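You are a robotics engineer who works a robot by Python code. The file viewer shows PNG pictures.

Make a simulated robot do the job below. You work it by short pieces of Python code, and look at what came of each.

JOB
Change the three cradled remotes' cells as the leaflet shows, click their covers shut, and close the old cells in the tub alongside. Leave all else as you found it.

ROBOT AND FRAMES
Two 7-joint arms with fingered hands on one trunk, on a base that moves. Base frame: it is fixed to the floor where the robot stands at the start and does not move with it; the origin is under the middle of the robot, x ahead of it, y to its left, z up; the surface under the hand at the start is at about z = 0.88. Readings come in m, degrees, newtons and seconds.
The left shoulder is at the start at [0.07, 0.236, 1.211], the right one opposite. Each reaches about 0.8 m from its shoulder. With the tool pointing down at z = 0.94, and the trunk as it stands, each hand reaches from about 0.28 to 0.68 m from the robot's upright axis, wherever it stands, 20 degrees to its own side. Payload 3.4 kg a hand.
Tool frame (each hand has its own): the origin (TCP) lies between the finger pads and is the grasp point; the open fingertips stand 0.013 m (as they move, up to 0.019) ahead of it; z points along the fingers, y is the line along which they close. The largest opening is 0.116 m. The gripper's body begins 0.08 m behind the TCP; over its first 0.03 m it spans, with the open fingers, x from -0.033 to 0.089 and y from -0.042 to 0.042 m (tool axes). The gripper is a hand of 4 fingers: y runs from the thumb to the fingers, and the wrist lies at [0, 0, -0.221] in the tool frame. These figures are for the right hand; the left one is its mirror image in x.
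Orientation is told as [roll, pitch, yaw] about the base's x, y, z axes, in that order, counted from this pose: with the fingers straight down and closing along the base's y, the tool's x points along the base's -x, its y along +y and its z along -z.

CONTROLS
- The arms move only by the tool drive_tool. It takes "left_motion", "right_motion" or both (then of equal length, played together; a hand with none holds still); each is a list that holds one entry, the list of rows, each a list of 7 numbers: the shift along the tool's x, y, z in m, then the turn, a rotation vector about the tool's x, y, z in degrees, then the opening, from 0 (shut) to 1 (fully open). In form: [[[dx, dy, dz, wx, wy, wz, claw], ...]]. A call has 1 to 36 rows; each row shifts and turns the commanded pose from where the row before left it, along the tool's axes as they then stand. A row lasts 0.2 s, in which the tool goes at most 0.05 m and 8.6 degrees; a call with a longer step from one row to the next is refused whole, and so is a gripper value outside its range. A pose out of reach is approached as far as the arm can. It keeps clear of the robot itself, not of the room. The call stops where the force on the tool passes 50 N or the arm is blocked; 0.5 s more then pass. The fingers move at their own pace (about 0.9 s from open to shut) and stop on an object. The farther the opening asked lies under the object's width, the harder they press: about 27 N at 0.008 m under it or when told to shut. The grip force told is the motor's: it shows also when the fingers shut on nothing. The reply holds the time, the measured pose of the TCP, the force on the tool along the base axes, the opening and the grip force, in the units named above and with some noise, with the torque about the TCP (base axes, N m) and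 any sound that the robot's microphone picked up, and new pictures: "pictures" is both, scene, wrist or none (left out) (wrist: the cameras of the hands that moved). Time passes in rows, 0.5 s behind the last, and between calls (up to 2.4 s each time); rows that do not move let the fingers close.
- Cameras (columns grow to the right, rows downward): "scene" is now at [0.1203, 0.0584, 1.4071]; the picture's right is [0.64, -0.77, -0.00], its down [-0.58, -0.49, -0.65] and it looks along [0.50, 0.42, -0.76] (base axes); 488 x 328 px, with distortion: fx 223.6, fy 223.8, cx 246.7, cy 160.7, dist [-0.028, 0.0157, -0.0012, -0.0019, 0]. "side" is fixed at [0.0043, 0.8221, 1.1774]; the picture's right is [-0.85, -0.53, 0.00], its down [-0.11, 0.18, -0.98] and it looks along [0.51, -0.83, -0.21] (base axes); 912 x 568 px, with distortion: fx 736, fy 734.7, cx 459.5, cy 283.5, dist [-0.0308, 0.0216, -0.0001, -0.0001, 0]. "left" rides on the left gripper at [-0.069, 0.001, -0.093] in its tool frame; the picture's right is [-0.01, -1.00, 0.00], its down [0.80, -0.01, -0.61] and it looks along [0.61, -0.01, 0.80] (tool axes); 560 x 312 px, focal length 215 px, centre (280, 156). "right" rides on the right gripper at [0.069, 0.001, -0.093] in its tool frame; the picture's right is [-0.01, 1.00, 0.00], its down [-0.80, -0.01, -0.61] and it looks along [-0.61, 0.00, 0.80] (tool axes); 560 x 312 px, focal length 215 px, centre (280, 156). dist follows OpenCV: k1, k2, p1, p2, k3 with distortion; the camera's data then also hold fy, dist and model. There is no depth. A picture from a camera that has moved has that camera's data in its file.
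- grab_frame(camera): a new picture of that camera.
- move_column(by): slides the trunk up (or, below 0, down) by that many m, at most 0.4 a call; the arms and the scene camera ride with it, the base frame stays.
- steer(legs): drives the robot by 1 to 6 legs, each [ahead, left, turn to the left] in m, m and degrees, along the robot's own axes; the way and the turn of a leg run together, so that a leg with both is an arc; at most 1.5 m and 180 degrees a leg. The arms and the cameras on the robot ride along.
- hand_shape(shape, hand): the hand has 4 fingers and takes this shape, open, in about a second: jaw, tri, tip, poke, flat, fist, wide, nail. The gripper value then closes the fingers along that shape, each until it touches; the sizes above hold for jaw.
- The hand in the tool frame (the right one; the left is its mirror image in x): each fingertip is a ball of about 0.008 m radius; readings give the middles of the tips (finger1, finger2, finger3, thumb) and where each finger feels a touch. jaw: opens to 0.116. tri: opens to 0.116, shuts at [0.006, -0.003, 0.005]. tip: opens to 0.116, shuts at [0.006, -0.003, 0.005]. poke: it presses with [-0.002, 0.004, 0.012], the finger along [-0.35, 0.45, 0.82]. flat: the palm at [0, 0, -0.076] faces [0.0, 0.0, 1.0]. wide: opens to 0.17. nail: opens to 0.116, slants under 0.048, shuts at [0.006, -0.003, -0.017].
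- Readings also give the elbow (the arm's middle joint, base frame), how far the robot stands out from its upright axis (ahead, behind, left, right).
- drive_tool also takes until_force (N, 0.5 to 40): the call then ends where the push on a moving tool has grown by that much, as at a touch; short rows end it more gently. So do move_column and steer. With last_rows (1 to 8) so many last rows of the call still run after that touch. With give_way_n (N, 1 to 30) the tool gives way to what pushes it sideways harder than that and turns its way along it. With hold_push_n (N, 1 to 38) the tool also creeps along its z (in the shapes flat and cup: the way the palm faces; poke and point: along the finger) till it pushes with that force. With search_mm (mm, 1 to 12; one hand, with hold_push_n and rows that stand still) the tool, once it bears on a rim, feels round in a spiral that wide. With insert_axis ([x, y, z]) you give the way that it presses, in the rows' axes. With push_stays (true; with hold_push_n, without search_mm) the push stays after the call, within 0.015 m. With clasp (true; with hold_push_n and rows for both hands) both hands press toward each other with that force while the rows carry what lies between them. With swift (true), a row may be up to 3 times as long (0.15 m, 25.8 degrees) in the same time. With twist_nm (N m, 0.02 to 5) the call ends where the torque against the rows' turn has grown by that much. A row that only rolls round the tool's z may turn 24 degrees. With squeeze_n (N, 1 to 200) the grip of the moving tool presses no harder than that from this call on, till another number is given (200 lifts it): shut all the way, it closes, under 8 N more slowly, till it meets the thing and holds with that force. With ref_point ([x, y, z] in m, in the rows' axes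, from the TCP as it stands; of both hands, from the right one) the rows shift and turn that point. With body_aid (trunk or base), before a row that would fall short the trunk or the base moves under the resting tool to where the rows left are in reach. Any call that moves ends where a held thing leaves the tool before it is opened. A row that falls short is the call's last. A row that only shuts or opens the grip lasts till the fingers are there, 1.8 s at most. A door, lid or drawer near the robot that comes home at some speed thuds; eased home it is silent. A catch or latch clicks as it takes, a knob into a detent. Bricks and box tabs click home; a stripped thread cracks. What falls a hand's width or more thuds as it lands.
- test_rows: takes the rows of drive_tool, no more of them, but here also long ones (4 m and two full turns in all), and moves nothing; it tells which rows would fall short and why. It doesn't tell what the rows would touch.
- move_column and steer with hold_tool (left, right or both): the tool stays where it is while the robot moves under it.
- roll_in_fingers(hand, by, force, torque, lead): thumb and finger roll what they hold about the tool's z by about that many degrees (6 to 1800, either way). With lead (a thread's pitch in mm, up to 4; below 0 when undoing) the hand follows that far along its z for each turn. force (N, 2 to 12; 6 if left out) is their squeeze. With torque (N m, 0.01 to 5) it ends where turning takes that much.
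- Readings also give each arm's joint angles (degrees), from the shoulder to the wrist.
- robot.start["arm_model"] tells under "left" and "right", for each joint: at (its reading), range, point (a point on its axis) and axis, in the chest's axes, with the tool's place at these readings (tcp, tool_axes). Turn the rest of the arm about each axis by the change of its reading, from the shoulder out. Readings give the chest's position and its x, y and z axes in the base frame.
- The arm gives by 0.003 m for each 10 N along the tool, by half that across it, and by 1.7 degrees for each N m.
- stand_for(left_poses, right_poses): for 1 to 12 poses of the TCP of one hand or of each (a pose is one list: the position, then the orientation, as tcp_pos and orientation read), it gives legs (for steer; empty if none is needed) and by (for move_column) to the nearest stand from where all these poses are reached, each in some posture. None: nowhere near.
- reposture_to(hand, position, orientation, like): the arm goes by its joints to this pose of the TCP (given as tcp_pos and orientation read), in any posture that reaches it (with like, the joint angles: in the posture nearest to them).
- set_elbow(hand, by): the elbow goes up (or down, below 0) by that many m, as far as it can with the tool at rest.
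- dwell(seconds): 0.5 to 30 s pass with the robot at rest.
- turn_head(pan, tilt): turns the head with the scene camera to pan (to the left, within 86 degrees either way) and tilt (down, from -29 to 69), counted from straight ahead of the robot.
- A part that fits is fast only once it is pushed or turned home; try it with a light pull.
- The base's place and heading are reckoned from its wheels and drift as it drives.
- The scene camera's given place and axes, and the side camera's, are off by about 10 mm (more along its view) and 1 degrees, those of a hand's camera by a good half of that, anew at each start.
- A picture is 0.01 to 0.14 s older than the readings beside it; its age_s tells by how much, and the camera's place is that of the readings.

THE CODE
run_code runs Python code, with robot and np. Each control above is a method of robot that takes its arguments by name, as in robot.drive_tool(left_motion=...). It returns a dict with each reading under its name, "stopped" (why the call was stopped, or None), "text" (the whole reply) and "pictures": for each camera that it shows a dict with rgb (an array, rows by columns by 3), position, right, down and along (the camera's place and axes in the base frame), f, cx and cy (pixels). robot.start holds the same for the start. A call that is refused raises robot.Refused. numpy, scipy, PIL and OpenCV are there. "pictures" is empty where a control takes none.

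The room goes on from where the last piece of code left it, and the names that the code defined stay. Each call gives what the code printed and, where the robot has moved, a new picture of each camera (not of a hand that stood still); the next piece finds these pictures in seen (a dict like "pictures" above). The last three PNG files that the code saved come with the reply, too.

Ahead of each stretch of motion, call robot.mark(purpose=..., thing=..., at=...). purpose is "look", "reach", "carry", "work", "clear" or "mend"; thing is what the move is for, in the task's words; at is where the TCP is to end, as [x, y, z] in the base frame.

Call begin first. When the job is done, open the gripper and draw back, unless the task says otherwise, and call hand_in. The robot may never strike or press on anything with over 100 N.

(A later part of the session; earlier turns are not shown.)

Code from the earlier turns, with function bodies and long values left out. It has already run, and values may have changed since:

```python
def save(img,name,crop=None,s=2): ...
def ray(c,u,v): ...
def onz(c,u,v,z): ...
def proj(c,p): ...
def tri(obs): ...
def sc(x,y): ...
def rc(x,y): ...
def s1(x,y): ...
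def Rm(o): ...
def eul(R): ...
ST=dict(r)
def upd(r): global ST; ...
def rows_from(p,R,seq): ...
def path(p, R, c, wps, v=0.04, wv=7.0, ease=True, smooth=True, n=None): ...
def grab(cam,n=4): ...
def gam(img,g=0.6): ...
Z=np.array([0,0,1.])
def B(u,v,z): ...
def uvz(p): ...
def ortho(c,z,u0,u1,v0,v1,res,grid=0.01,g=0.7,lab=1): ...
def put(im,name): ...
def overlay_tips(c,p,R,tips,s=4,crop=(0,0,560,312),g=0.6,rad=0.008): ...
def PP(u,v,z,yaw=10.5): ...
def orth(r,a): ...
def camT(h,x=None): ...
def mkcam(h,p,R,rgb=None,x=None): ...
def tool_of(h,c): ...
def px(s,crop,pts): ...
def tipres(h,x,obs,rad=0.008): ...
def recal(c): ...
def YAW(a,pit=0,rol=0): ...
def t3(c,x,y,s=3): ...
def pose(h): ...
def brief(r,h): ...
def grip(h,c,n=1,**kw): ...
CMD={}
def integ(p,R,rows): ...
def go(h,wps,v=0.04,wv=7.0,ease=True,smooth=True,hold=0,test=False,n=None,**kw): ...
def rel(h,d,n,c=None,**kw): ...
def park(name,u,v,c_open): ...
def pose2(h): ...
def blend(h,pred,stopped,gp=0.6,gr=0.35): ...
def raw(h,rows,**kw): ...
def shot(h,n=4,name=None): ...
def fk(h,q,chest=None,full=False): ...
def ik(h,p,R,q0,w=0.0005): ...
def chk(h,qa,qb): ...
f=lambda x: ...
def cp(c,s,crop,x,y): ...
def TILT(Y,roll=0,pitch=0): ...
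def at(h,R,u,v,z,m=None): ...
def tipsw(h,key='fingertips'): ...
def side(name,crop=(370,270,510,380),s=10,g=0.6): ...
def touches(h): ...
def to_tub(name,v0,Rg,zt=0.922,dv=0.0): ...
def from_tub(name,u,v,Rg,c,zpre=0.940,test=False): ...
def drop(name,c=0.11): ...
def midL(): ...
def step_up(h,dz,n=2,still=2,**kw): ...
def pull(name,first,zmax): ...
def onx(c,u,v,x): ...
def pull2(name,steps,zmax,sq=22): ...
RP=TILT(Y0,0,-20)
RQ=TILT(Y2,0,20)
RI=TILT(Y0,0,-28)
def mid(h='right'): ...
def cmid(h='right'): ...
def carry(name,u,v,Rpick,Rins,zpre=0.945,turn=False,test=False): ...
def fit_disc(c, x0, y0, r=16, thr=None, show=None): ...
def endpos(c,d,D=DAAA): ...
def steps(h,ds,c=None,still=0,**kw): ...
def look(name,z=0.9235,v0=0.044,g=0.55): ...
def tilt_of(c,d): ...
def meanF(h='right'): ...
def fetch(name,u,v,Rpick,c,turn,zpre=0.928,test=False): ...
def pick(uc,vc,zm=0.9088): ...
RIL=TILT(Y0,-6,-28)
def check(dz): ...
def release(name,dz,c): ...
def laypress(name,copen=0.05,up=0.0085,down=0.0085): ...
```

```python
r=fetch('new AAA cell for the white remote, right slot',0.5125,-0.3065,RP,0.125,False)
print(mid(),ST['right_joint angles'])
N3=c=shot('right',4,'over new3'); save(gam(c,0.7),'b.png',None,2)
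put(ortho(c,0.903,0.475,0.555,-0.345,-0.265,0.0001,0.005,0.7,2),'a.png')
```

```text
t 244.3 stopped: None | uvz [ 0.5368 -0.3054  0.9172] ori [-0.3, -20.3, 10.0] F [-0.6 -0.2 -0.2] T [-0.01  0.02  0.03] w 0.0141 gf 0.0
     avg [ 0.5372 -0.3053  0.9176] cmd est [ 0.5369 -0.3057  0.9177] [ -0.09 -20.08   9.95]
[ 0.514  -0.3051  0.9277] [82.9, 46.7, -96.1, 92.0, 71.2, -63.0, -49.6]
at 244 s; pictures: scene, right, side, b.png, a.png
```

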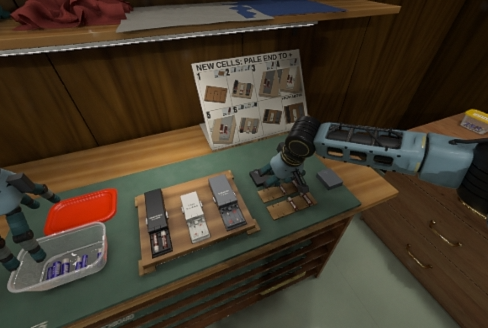

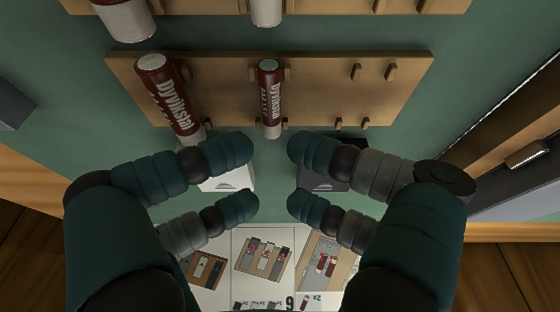

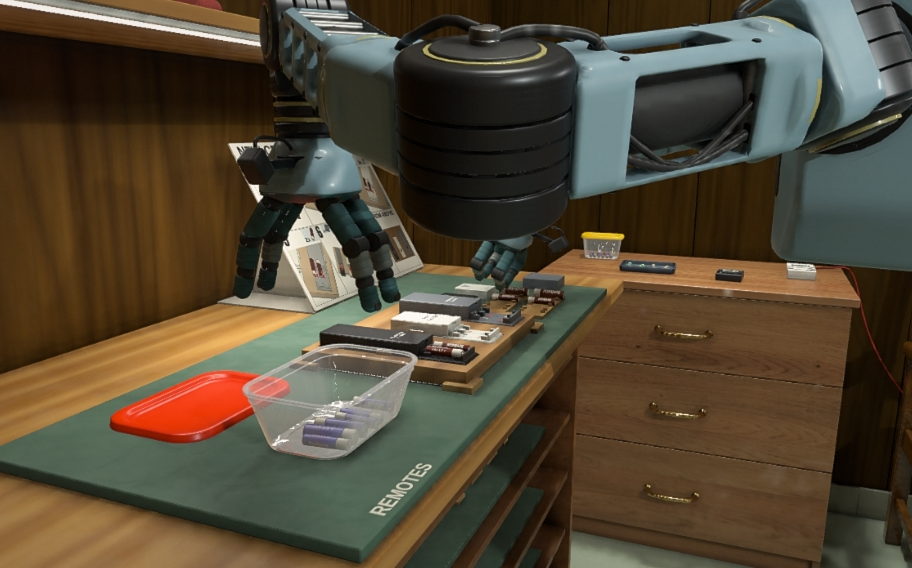

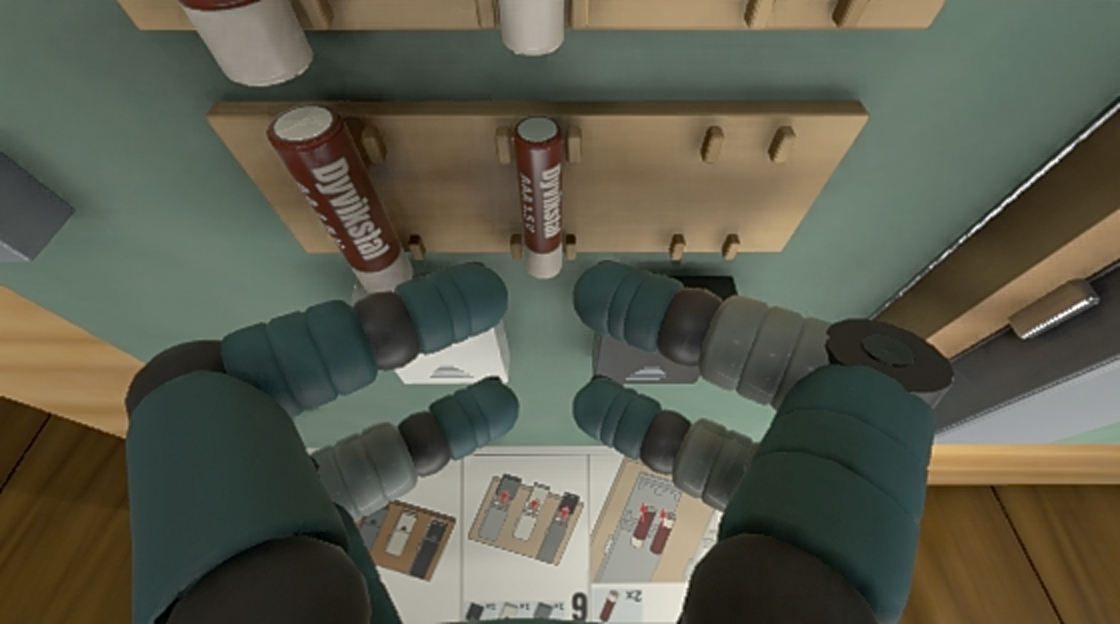

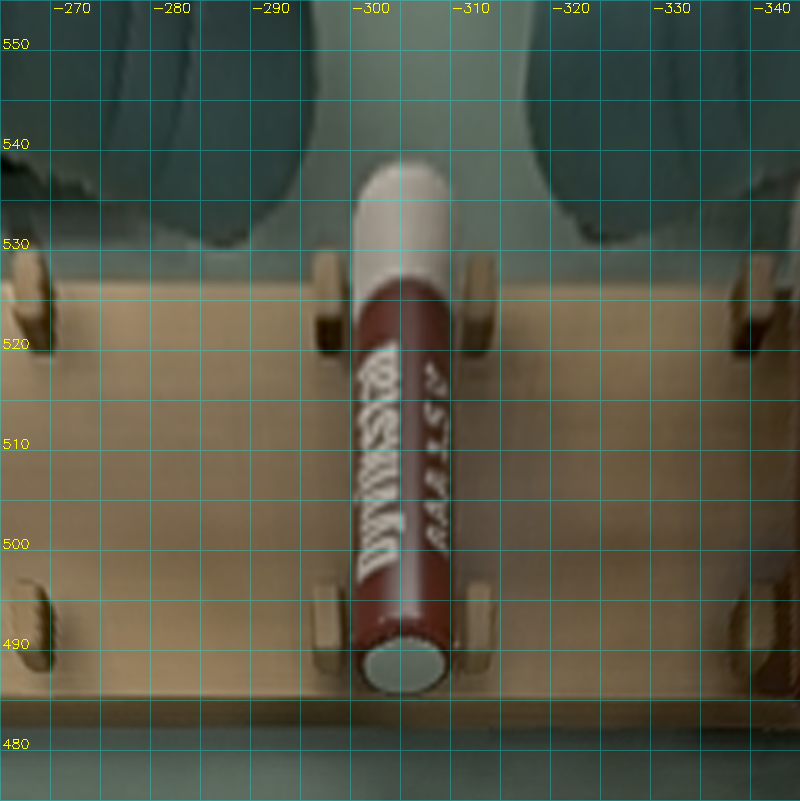

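```python
PN3=pick(0.5122,-0.3055,0.9090)
put(ortho(PN3,0.903,0.475,0.555,-0.345,-0.265,0.0001,0.005,0.7,2),'s.png')
d=fit_disc(PN3,269,100); print(d,endpos(PN3,d),uvz(onz(PN3,d[0],d[1],0.9025)))
```

```text
t 245.5 stopped: None | uvz [ 0.535  -0.3061  0.8984] ori [-0.2, -20.3, 10.1] F [ 0.1 -0.1  0.2] T [ 0.   -0.04  0.01] w 0.0141 gf 0.0
     avg [ 0.5345 -0.3068  0.8987] cmd est [ 0.5349 -0.3064  0.8989] [ -0.12 -20.15   9.99]
[ 0.5113 -0.3066  0.9088]
t 246.5 stopped: None | uvz [ 0.5349 -0.3061  0.8985] ori [-0.3, -20.3, 10.1] F [ 0.7 -0.1  1.4] T [-0.04  0.01 -0.02] w 0.0023 gf 4.8
    right_touch: [[0.0199, 0.0051, -0.0156], -, -, [0.0203, -0.0038, -0.015]]
     avg [ 0.5344 -0.3067  0.8988] cmd est [ 0.5348 -0.3064  0.8988] [ -0.13 -20.16  10.  ]
   f1 touch [ 0.5103 -0.3016  0.9065] tip [ 0.5106 -0.2963  0.9082] rel mm [-0.3 -5.3 -1.7]
   th touch [ 0.5102 -0.3105  0.9058] tip [ 0.5098 -0.3162  0.9097] rel mm [ 0.4  5.7 -3.9]
[ 0.5102 -0.3063  0.909 ]
(268.3903741836548, 100.47662353515625, np.float64(21.415095412912937), np.float64(15.324785389249142)) [ 0.4891 -0.3065  0.9016] [ 0.4883 -0.3065  0.9025]
at 247 s; pictures: scene, right, side, b.png, s.png
```

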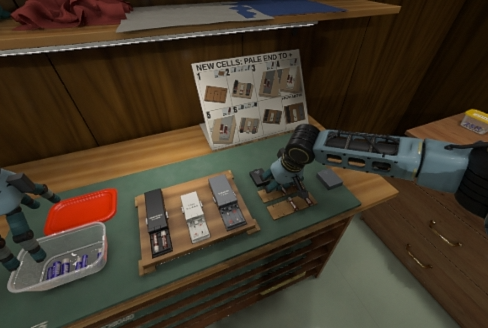

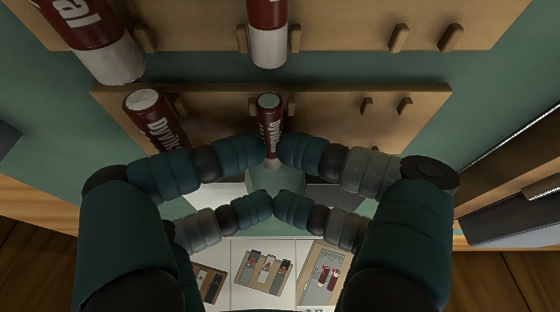

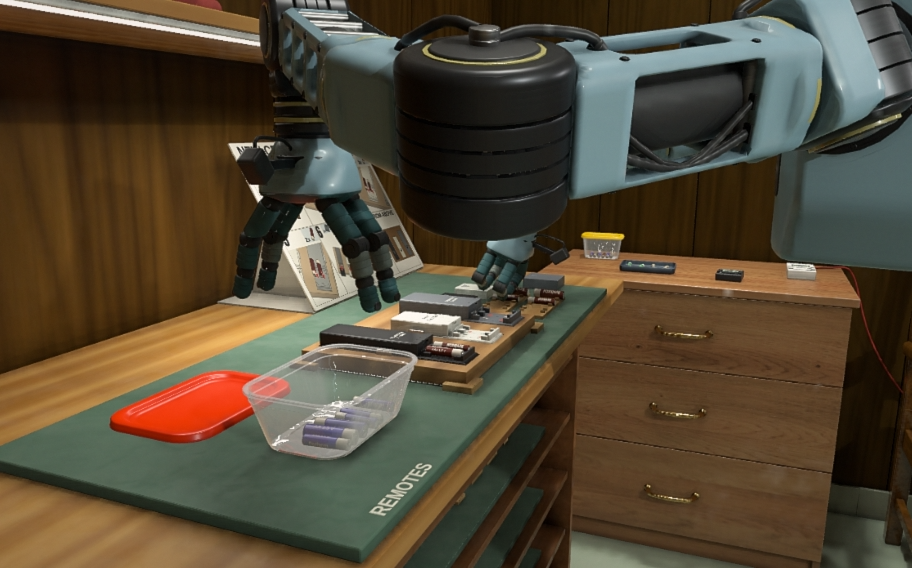

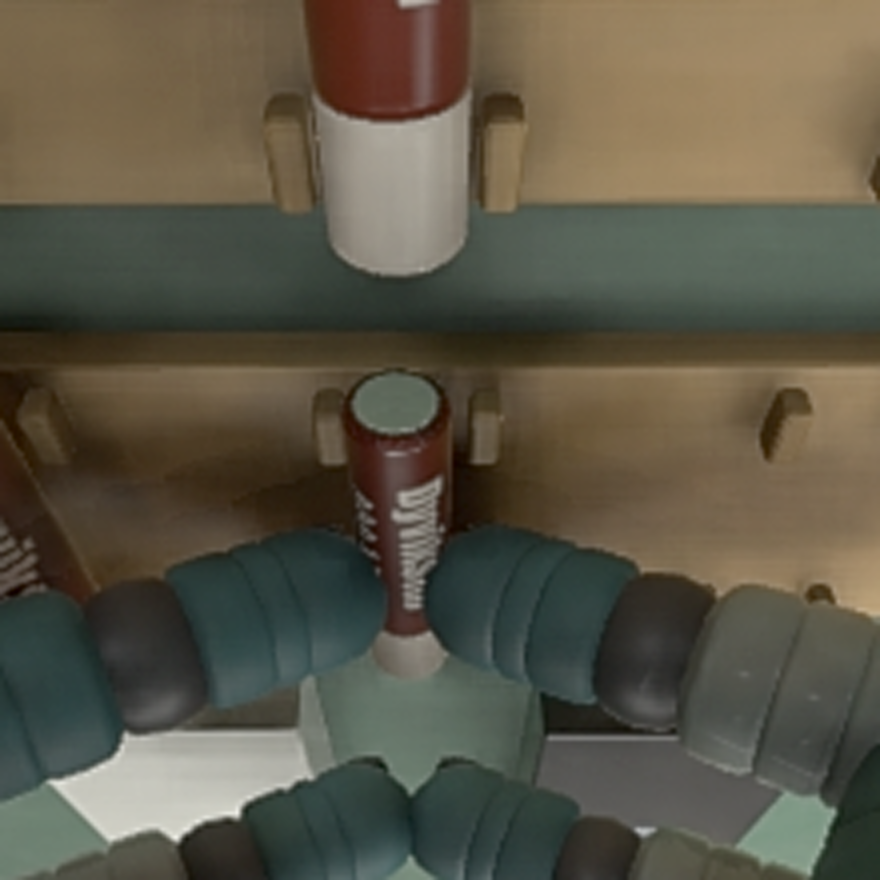

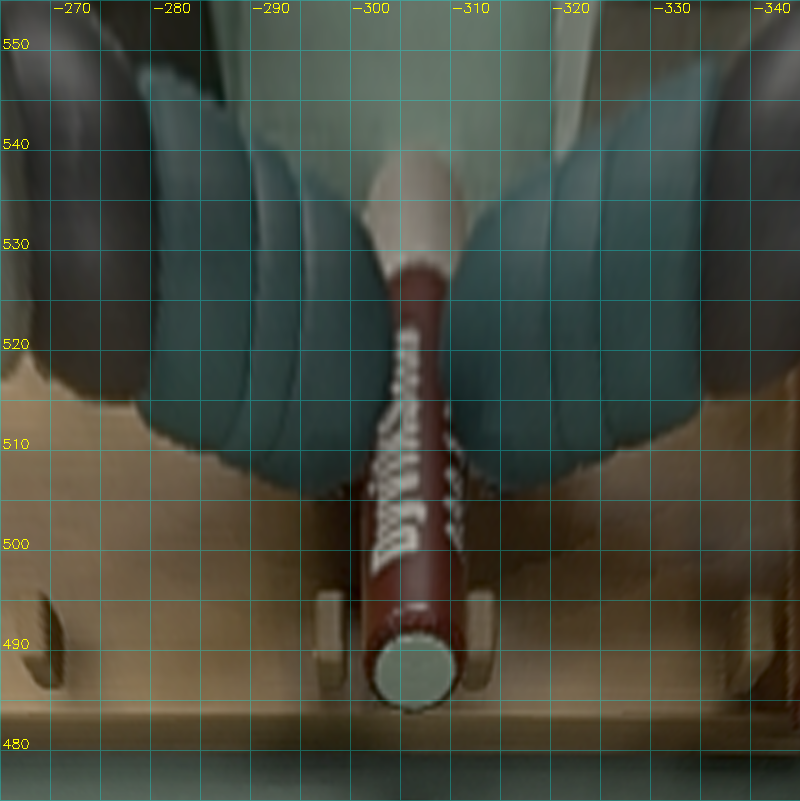

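```python
r=carry('new AAA cell, white remote right slot',0.4692,-0.0555,RP,RI,zpre=0.943)
touches('right'); print(mid())
H3=c=look('new3 over slot',v0=-0.046,g=0.9)
d=fit_disc(c,270,95); print(d,endpos(c,d),tilt_of(c,d),uvz(c['position']))
```

```text
t 249.5 stopped: None | uvz [ 0.4945 -0.0544  0.9363] ori [0.4, -27.8, 9.9] F [ 0.6  0.1 -0.1] T [-0.01  0.02 -0.04] w 0.0 gf 4.5
    right_touch: [[0.0216, 0.0059, -0.0096], -, -, [0.0217, -0.0045, -0.0098]]
     avg [ 0.4944 -0.0544  0.937 ] cmd est [ 0.4943 -0.0548  0.9368] [  0.15 -27.9    9.89]
   f1 touch [ 0.4708 -0.0486  0.9355] tip [ 0.4692 -0.0456  0.9434] rel mm [ 1.6 -3.  -7.9]
   th touch [ 0.4706 -0.059   0.9356] tip [ 0.4696 -0.0625  0.9439] rel mm [ 1.   3.5 -8.4]
[ 0.4694 -0.054   0.9437]
(270.05216789245605, 93.0318193435669, np.float64(20.730988508841374), np.float64(14.414753946418351)) [ 0.45   -0.0537  0.9295] 6.5088630419586195 [ 0.3843 -0.0511  0.988 ]
at 250 s; pictures: scene, right, side, b.png, a.png
```

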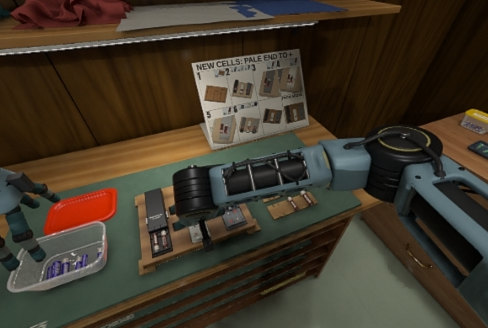

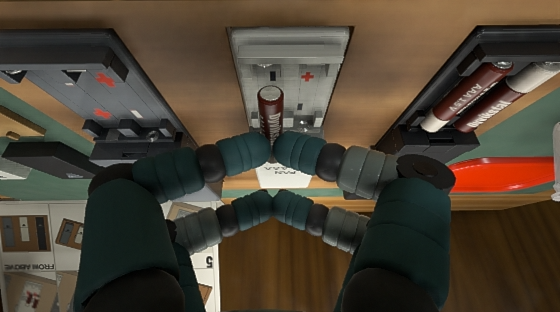

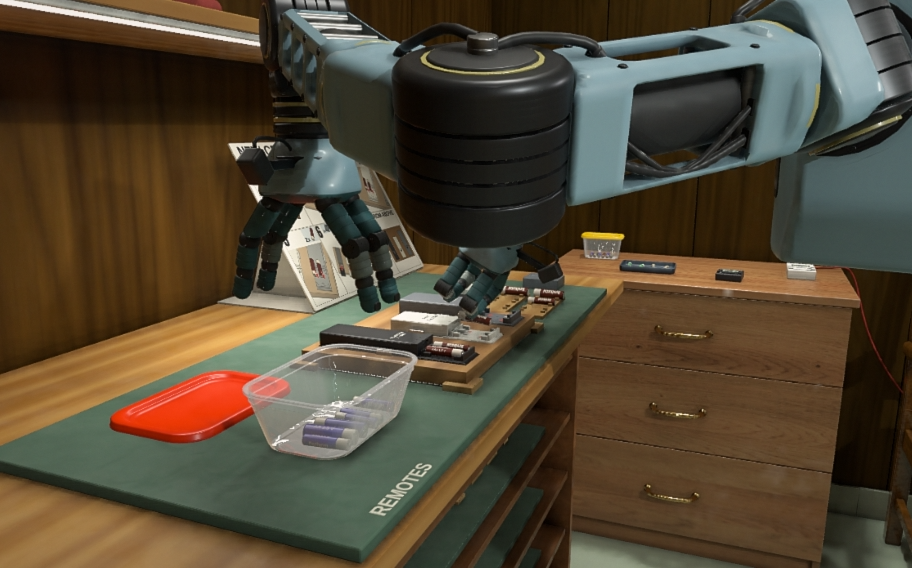

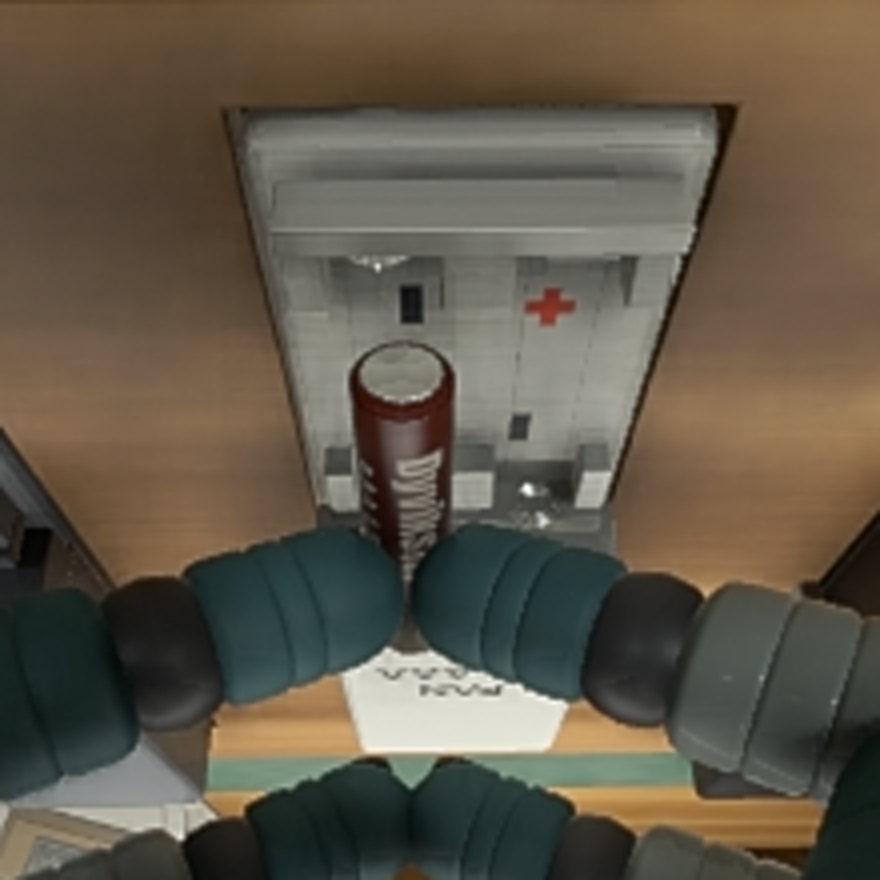

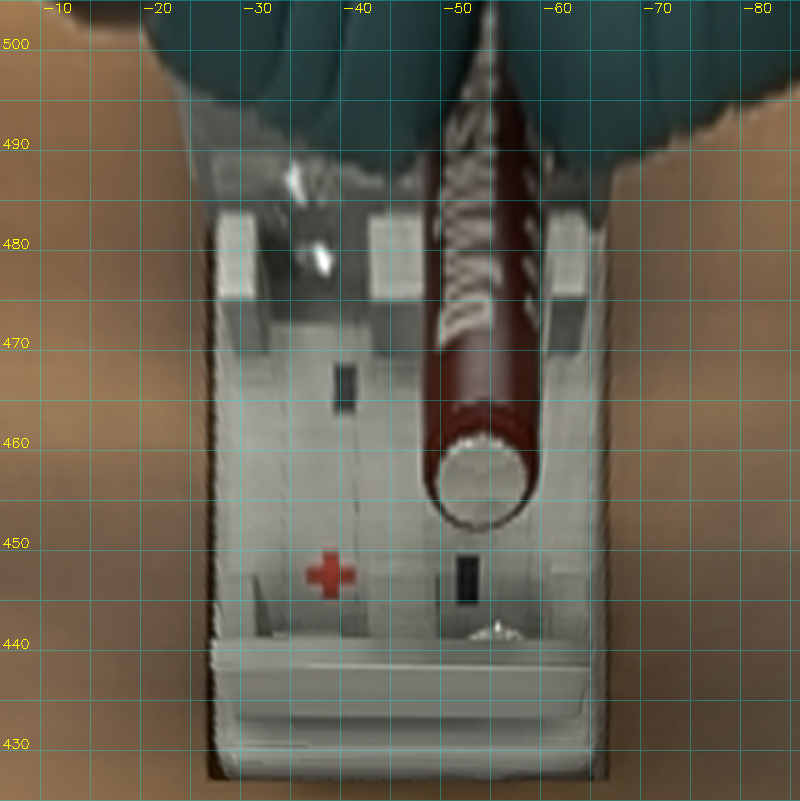

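```python
r=steps('right',[(-0.0025,-0.0016,-0.002),(-0.001,0,-0.0025),(-0.001,0,-0.002),(-0.001,0,-0.002),(0,0,-0.002)])
touches('right'); print(mid())
c=look('new3 lowered',v0=-0.046,g=0.9)
```

```text
t 250.9 stopped: None | uvz [ 0.4893 -0.0572  0.9276] ori [0.3, -27.7, 10.0] F [ 0.6 -0.3 -0.2] T [ 0.    0.02 -0.03] w 0.0 gf 4.5
    right_touch: [[0.0227, 0.0064, -0.0089], -, -, [0.0213, -0.0037, -0.0098]]
     avg [ 0.4891 -0.0572  0.9277] cmd est [ 0.4889 -0.0567  0.9269] [  0.21 -27.84   9.93]
   f1 touch [ 0.4648 -0.0508  0.925 ] tip [ 0.4639 -0.0483  0.934 ] rel mm [ 0.9 -2.6 -9. ]
   th touch [ 0.4657 -0.061   0.9264] tip [ 0.4643 -0.0647  0.9355] rel mm [ 1.4  3.8 -9.1]
[ 0.4641 -0.0565  0.9348]
at 251 s; pictures: scene, right, side, b.png, a.png
```

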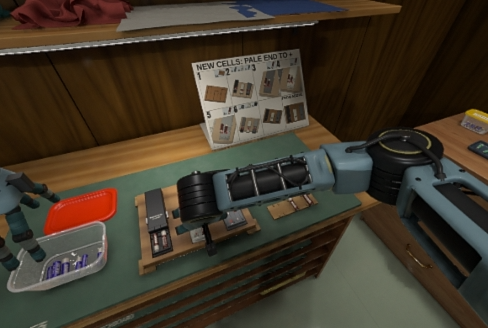

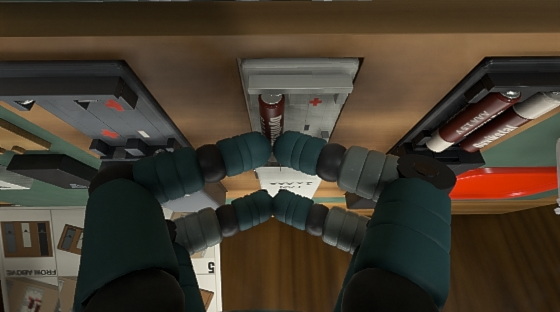

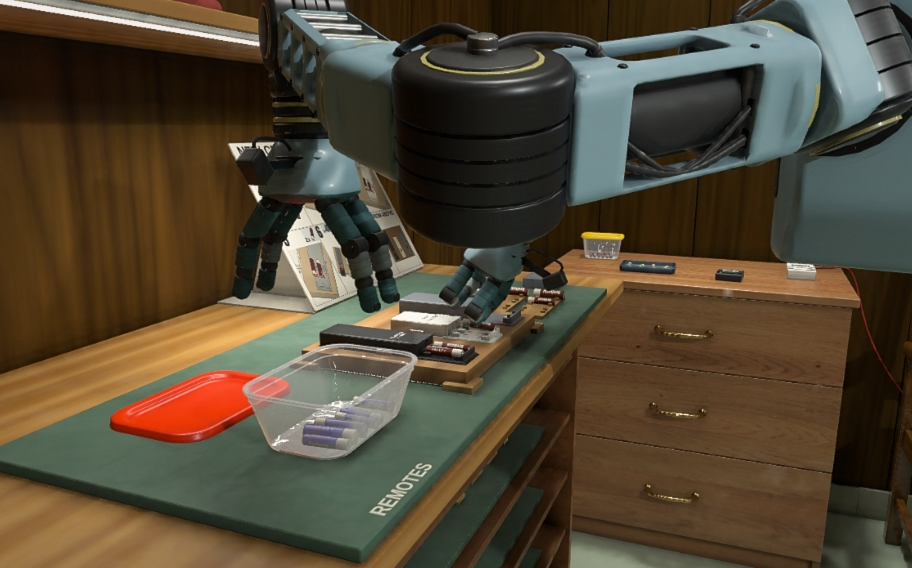

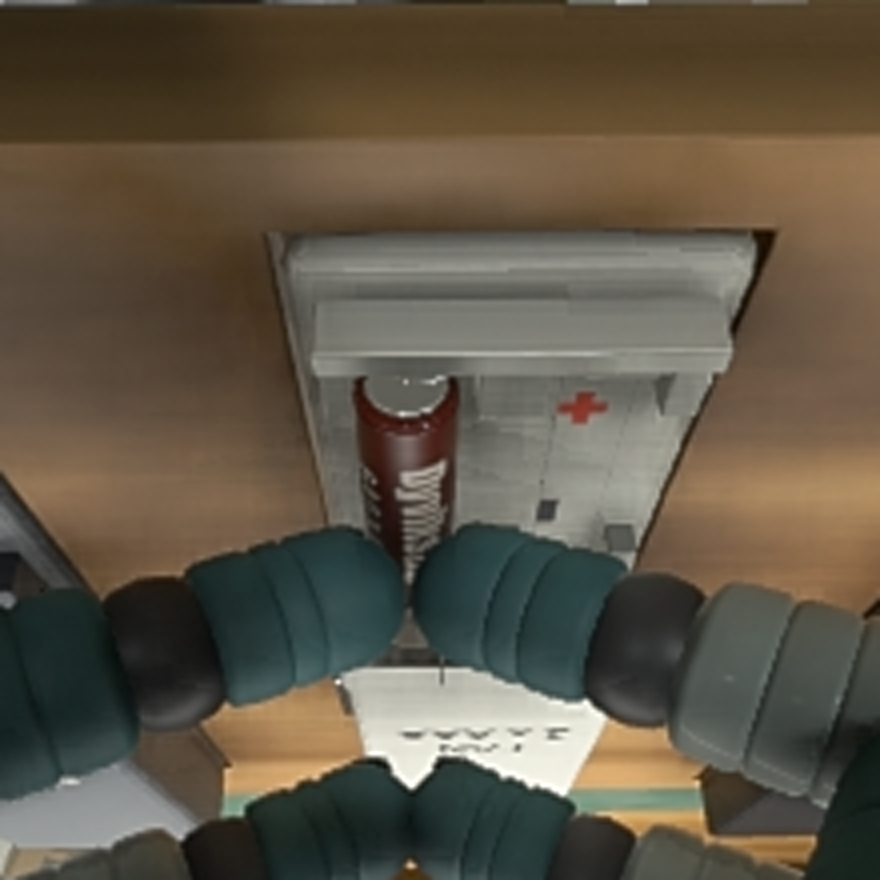

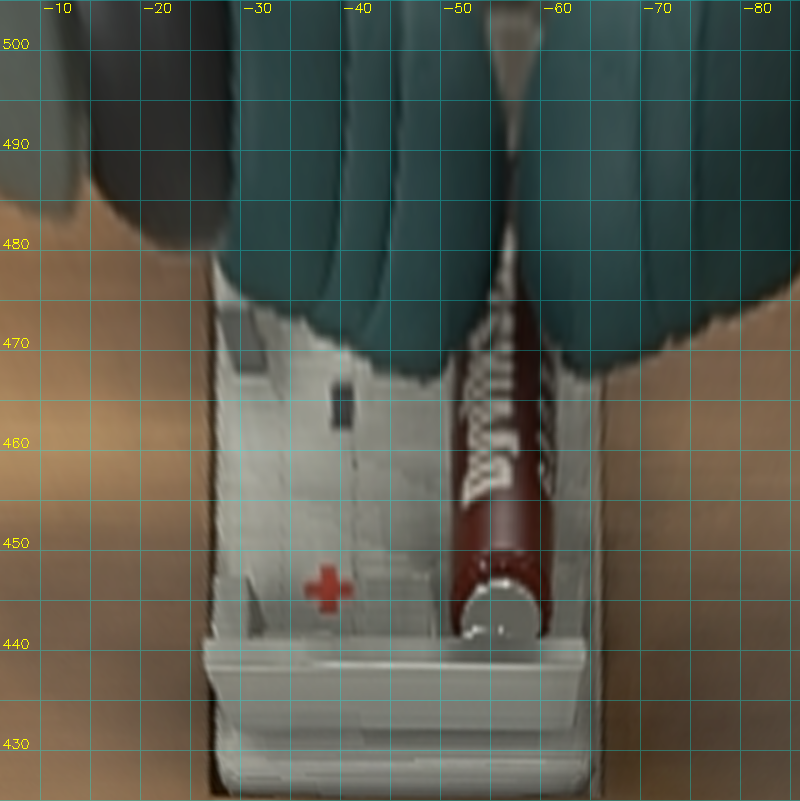

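```python
robot.mark(purpose='work',thing='new AAA cell, white remote right slot',at=(CMD['right'][0]-0.006*Z).tolist())
r=steps('right',[(0.0003,0.0016,-0.001),(0,0,-0.002),(0,0,-0.0015),(0,0,-0.001)])
touches('right'); print(mid())
c=look('new3 pressed',v0=-0.046,g=0.9)
```

```text
t 252.2 stopped: None | uvz [ 0.4891 -0.0559  0.924 ] ori [0.3, -27.7, 10.0] F [2.7 0.2 4.6] T [-0.    0.1   0.02] w 0.0 gf 10.8
    right_touch: [[0.0219, 0.0047, -0.011], -, -, [0.0222, -0.0051, -0.0107]]
    heard: snap
     avg [ 0.4892 -0.0563  0.924 ] cmd est [ 0.4892 -0.0551  0.9214] [  0.21 -27.84   9.93]
   f1 touch [ 0.4647 -0.0517  0.9236] tip [ 0.4636 -0.0484  0.9314] rel mm [ 1.1 -3.3 -7.8]
   th touch [ 0.4646 -0.0615  0.9232] tip [ 0.4634 -0.0647  0.932 ] rel mm [ 1.1  3.3 -8.9]
[ 0.4635 -0.0566  0.9317]
at 252 s; pictures: scene, right, side, b.png, a.png
```

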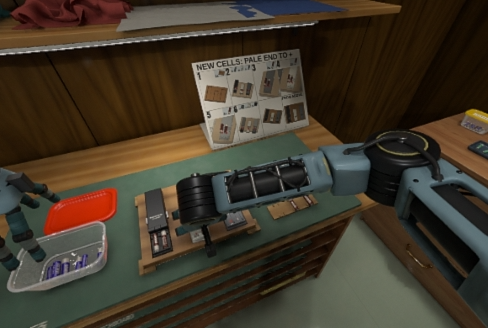

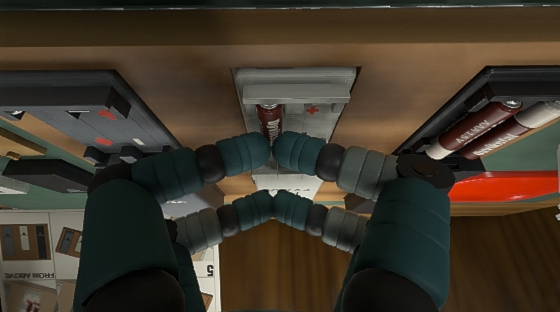

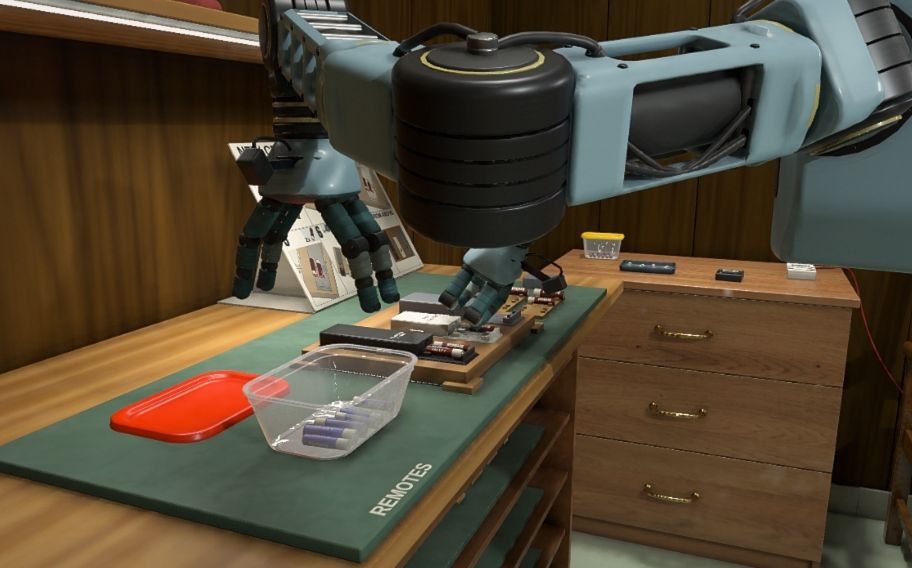

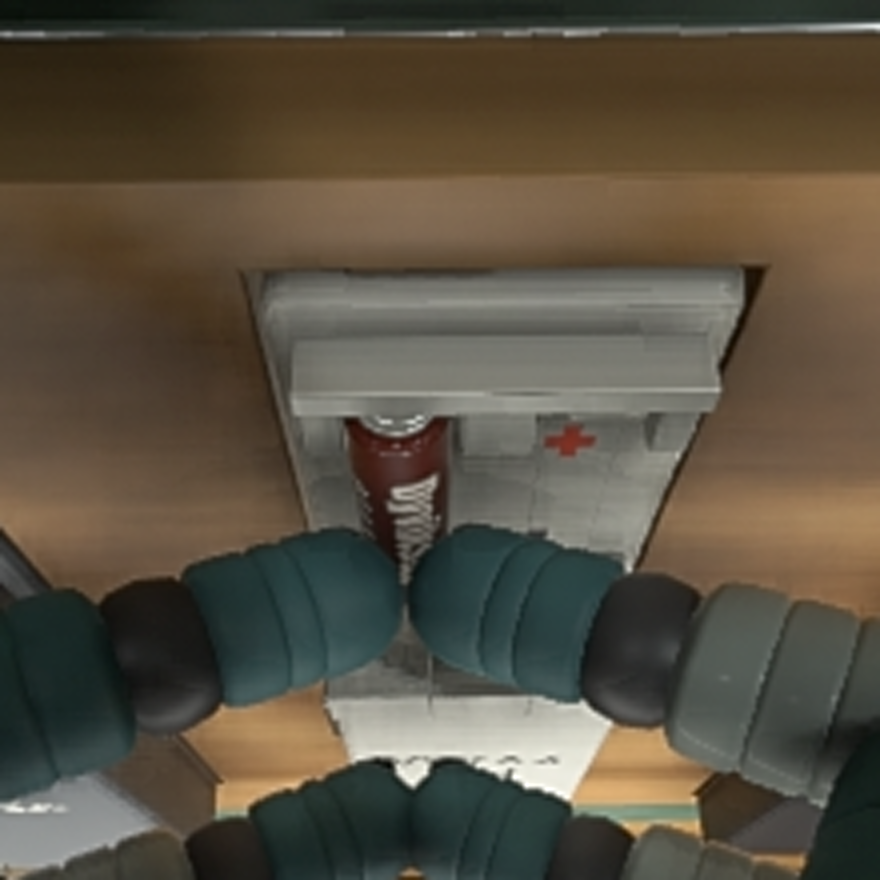

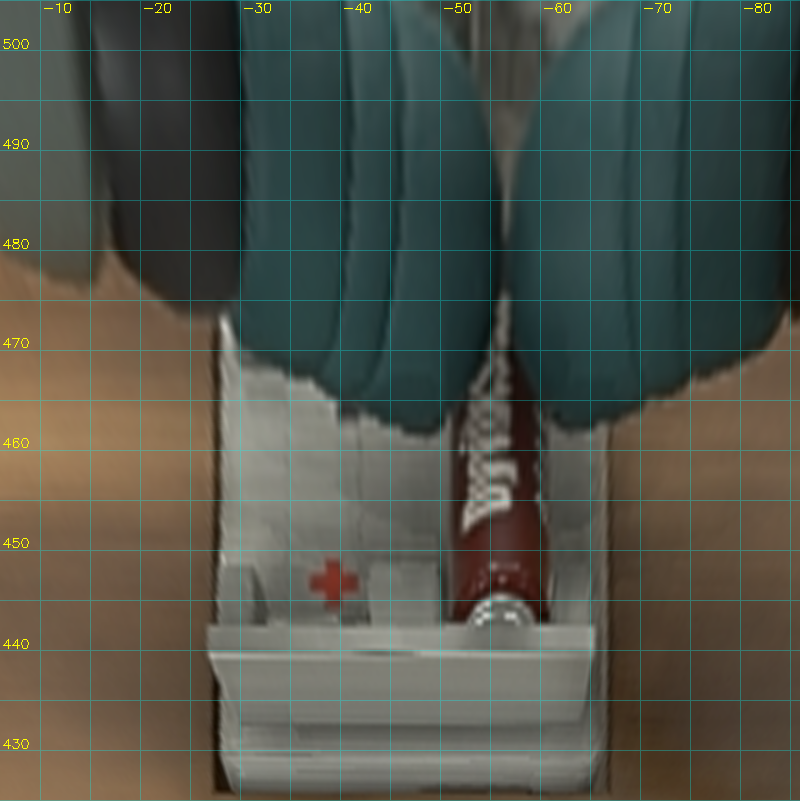

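```python
r=steps('right',[(0.0003,0,0.0018),(0,0,0.001)],still=2); print(meanF())
if 'pop' not in r['text']:
    robot.mark(purpose='clear',thing='new AAA cell, white remote right slot',at=(CMD['right'][0]+0.03*Z).tolist())
    r=grip('right',0.11)
if 'pop' not in r['text']:
    r=fetch('new AAA cell for the white remote, left slot',0.4485,-0.3062,RQ,0.125,True)
    print(mid(),ST['right_joint angles'])
    N4=c=shot('right',4,'over new4'); save(gam(c,0.7),'b.png',None,2)
    put(ortho(c,0.903,0.41,0.49,-0.345,-0.265,0.0001,0.005,0.7,2),'a.png')
```

```text
t 253.7 stopped: None | uvz [ 0.4902 -0.0562  0.9222] ori [0.1, -28.0, 10.0] F [ 2.4 -0.   1.5] T [-0.01  0.    0.01] w 0.0 gf 10.0
    right_touch: [[0.0224, 0.0053, -0.0094], -, -, [0.0215, -0.0055, -0.0108]]
     avg [ 0.4904 -0.0568  0.9236] cmd est [ 0.4895 -0.0551  0.9242] [  0.21 -27.84   9.93]
[ 1.6  -0.36  1.  ]
t 254.7 stopped: None | uvz [ 0.4898 -0.0562  0.9219] ori [0.1, -28.0, 10.0] F [ 0.1 -0.5  0.6] T [ 0.02 -0.01  0.04] w 0.0126 gf 0.1
     avg [ 0.49   -0.0567  0.9233] cmd est [ 0.4897 -0.0555  0.924 ] [  0.21 -27.85   9.93]
t 260.3 stopped: None | uvz [ 0.4243 -0.3085  0.9193] ori [0.0, -20.0, -170.2] F [ 0.1 -0.4  0.4] T [ 0.03 -0.02  0.  ] w 0.0137 gf 0.0
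     avg [ 0.4241 -0.308   0.9196] cmd est [ 0.4243 -0.3075  0.9191] [   0.03  -19.99 -170.14]
[ 0.4481 -0.3083  0.9296] [73.8, 39.6, -81.0, 79.8, 88.0, -103.6, 120.6]
at 260 s; pictures: scene, right, side, b.png, a.png
```

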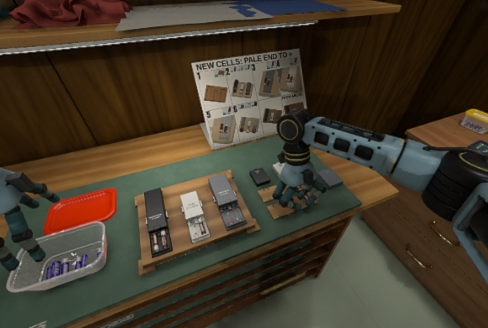

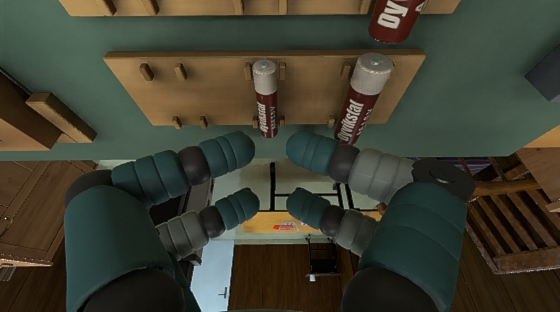

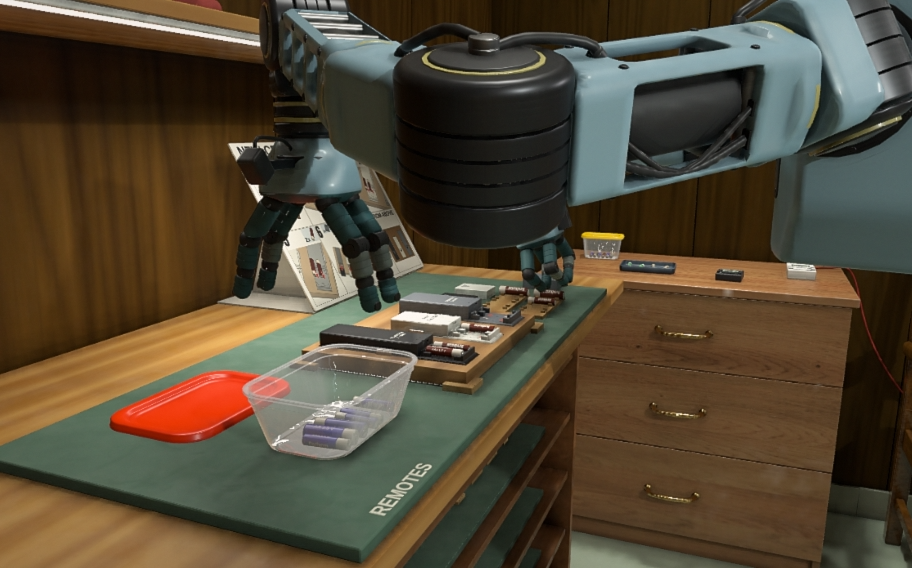

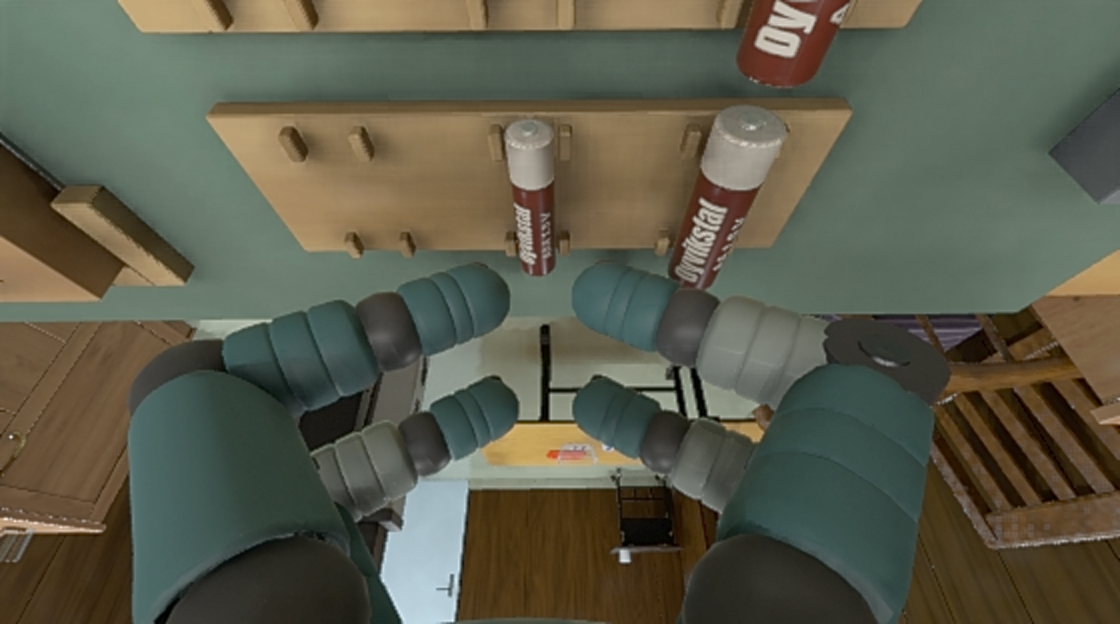

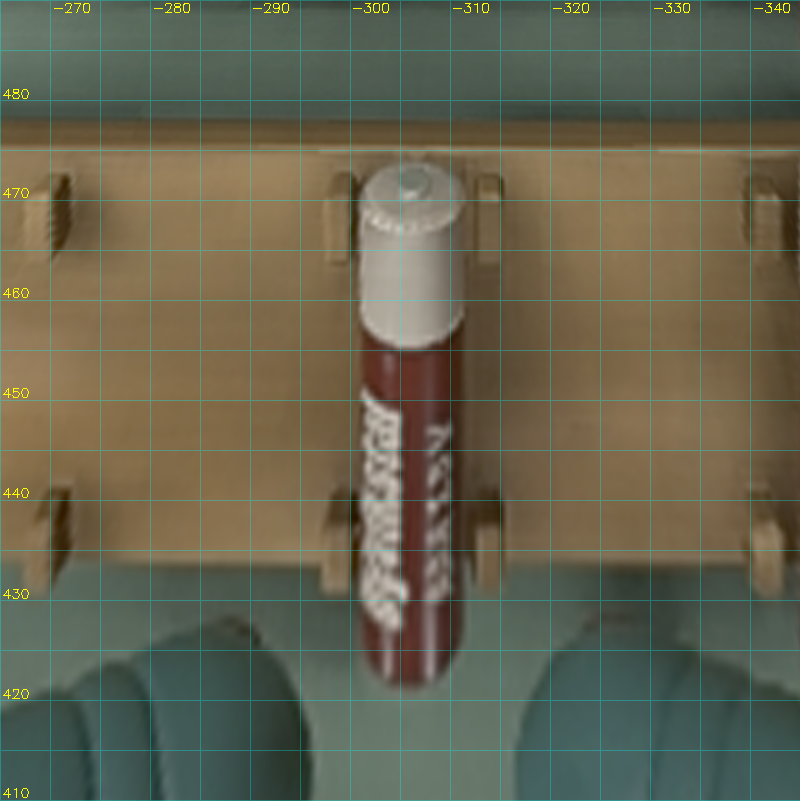

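```python
PN4=pick(0.4480,-0.3060,0.9088)
put(ortho(PN4,0.903,0.41,0.49,-0.345,-0.265,0.0001,0.005,0.7,2),'s.png')
t=tipsw('right')
if ST['right_grasp_force']>3 and 0.017<abs(t[0,1]-t[3,1])<0.025:
    r=carry('new AAA cell, white remote left slot',0.4675,-0.0355,RQ,RIL,zpre=0.943,turn=True)
    touches('right'); print(mid())
    H4=c=look('new4 over slot',v0=-0.046,g=0.9); print(uvz(c['position']))
```

```text
t 261.5 stopped: None | uvz [ 0.4236 -0.3046  0.8987] ori [0.1, -19.9, -170.2] F [0.  0.1 0.3] T [-0.01  0.01  0.02] w 0.0138 gf 0.1
    right_touch: [[0.0231, 0.0126, -0.0085], -, -, -]
     avg [ 0.4229 -0.304   0.8991] cmd est [ 0.4237 -0.3047  0.8986] [   0.06  -19.95 -170.18]
[ 0.4468 -0.3043  0.9091]
t 262.8 stopped: None | uvz [ 0.4236 -0.3043  0.8988] ori [0.0, -19.9, -170.1] F [-0.8 -0.2  1.3] T [ 0.   -0.04  0.01] w 0.0017 gf 5.1
    right_touch: [[0.0189, 0.0052, -0.0153], -, -, [0.0197, -0.004, -0.0145]]
     avg [ 0.4228 -0.3038  0.8992] cmd est [ 0.4234 -0.3045  0.8988] [   0.06  -19.94 -170.18]
   f1 touch [ 0.4458 -0.309   0.9071] tip [ 0.4468 -0.3142  0.9092] rel mm [-1.1  5.2 -2.1]
   th touch [ 0.4463 -0.2998  0.9061] tip [ 0.4466 -0.2952  0.9095] rel mm [-0.4 -4.6 -3.4]
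[ 0.4467 -0.3047  0.9093]
t 269.0 stopped: None | uvz [ 0.4943 -0.0347  0.9359] ori [-6.7, -27.6, 13.0] F [0.  0.  0.1] T [-0.01 -0.04  0.01] w 0.0003 gf 4.9
    right_touch: [[0.0217, 0.0045, -0.0107], -, -, [0.0211, -0.0043, -0.0101]]
     avg [ 0.494  -0.035   0.9362] cmd est [ 0.4936 -0.0353  0.9363] [ -6.75 -27.76  13.05]
   f1 touch [ 0.4698 -0.0305  0.9351] tip [ 0.4692 -0.0249  0.9412] rel mm [ 0.6 -5.7 -6.1]
   th touch [ 0.4706 -0.0393  0.9358] tip [ 0.4688 -0.043   0.9437] rel mm [ 1.8  3.7 -7.9]
[ 0.469  -0.034   0.9425]
[ 0.3838 -0.0256  0.9864]
at 269 s; pictures: scene, right, side, s.png, b.png, a.png
```

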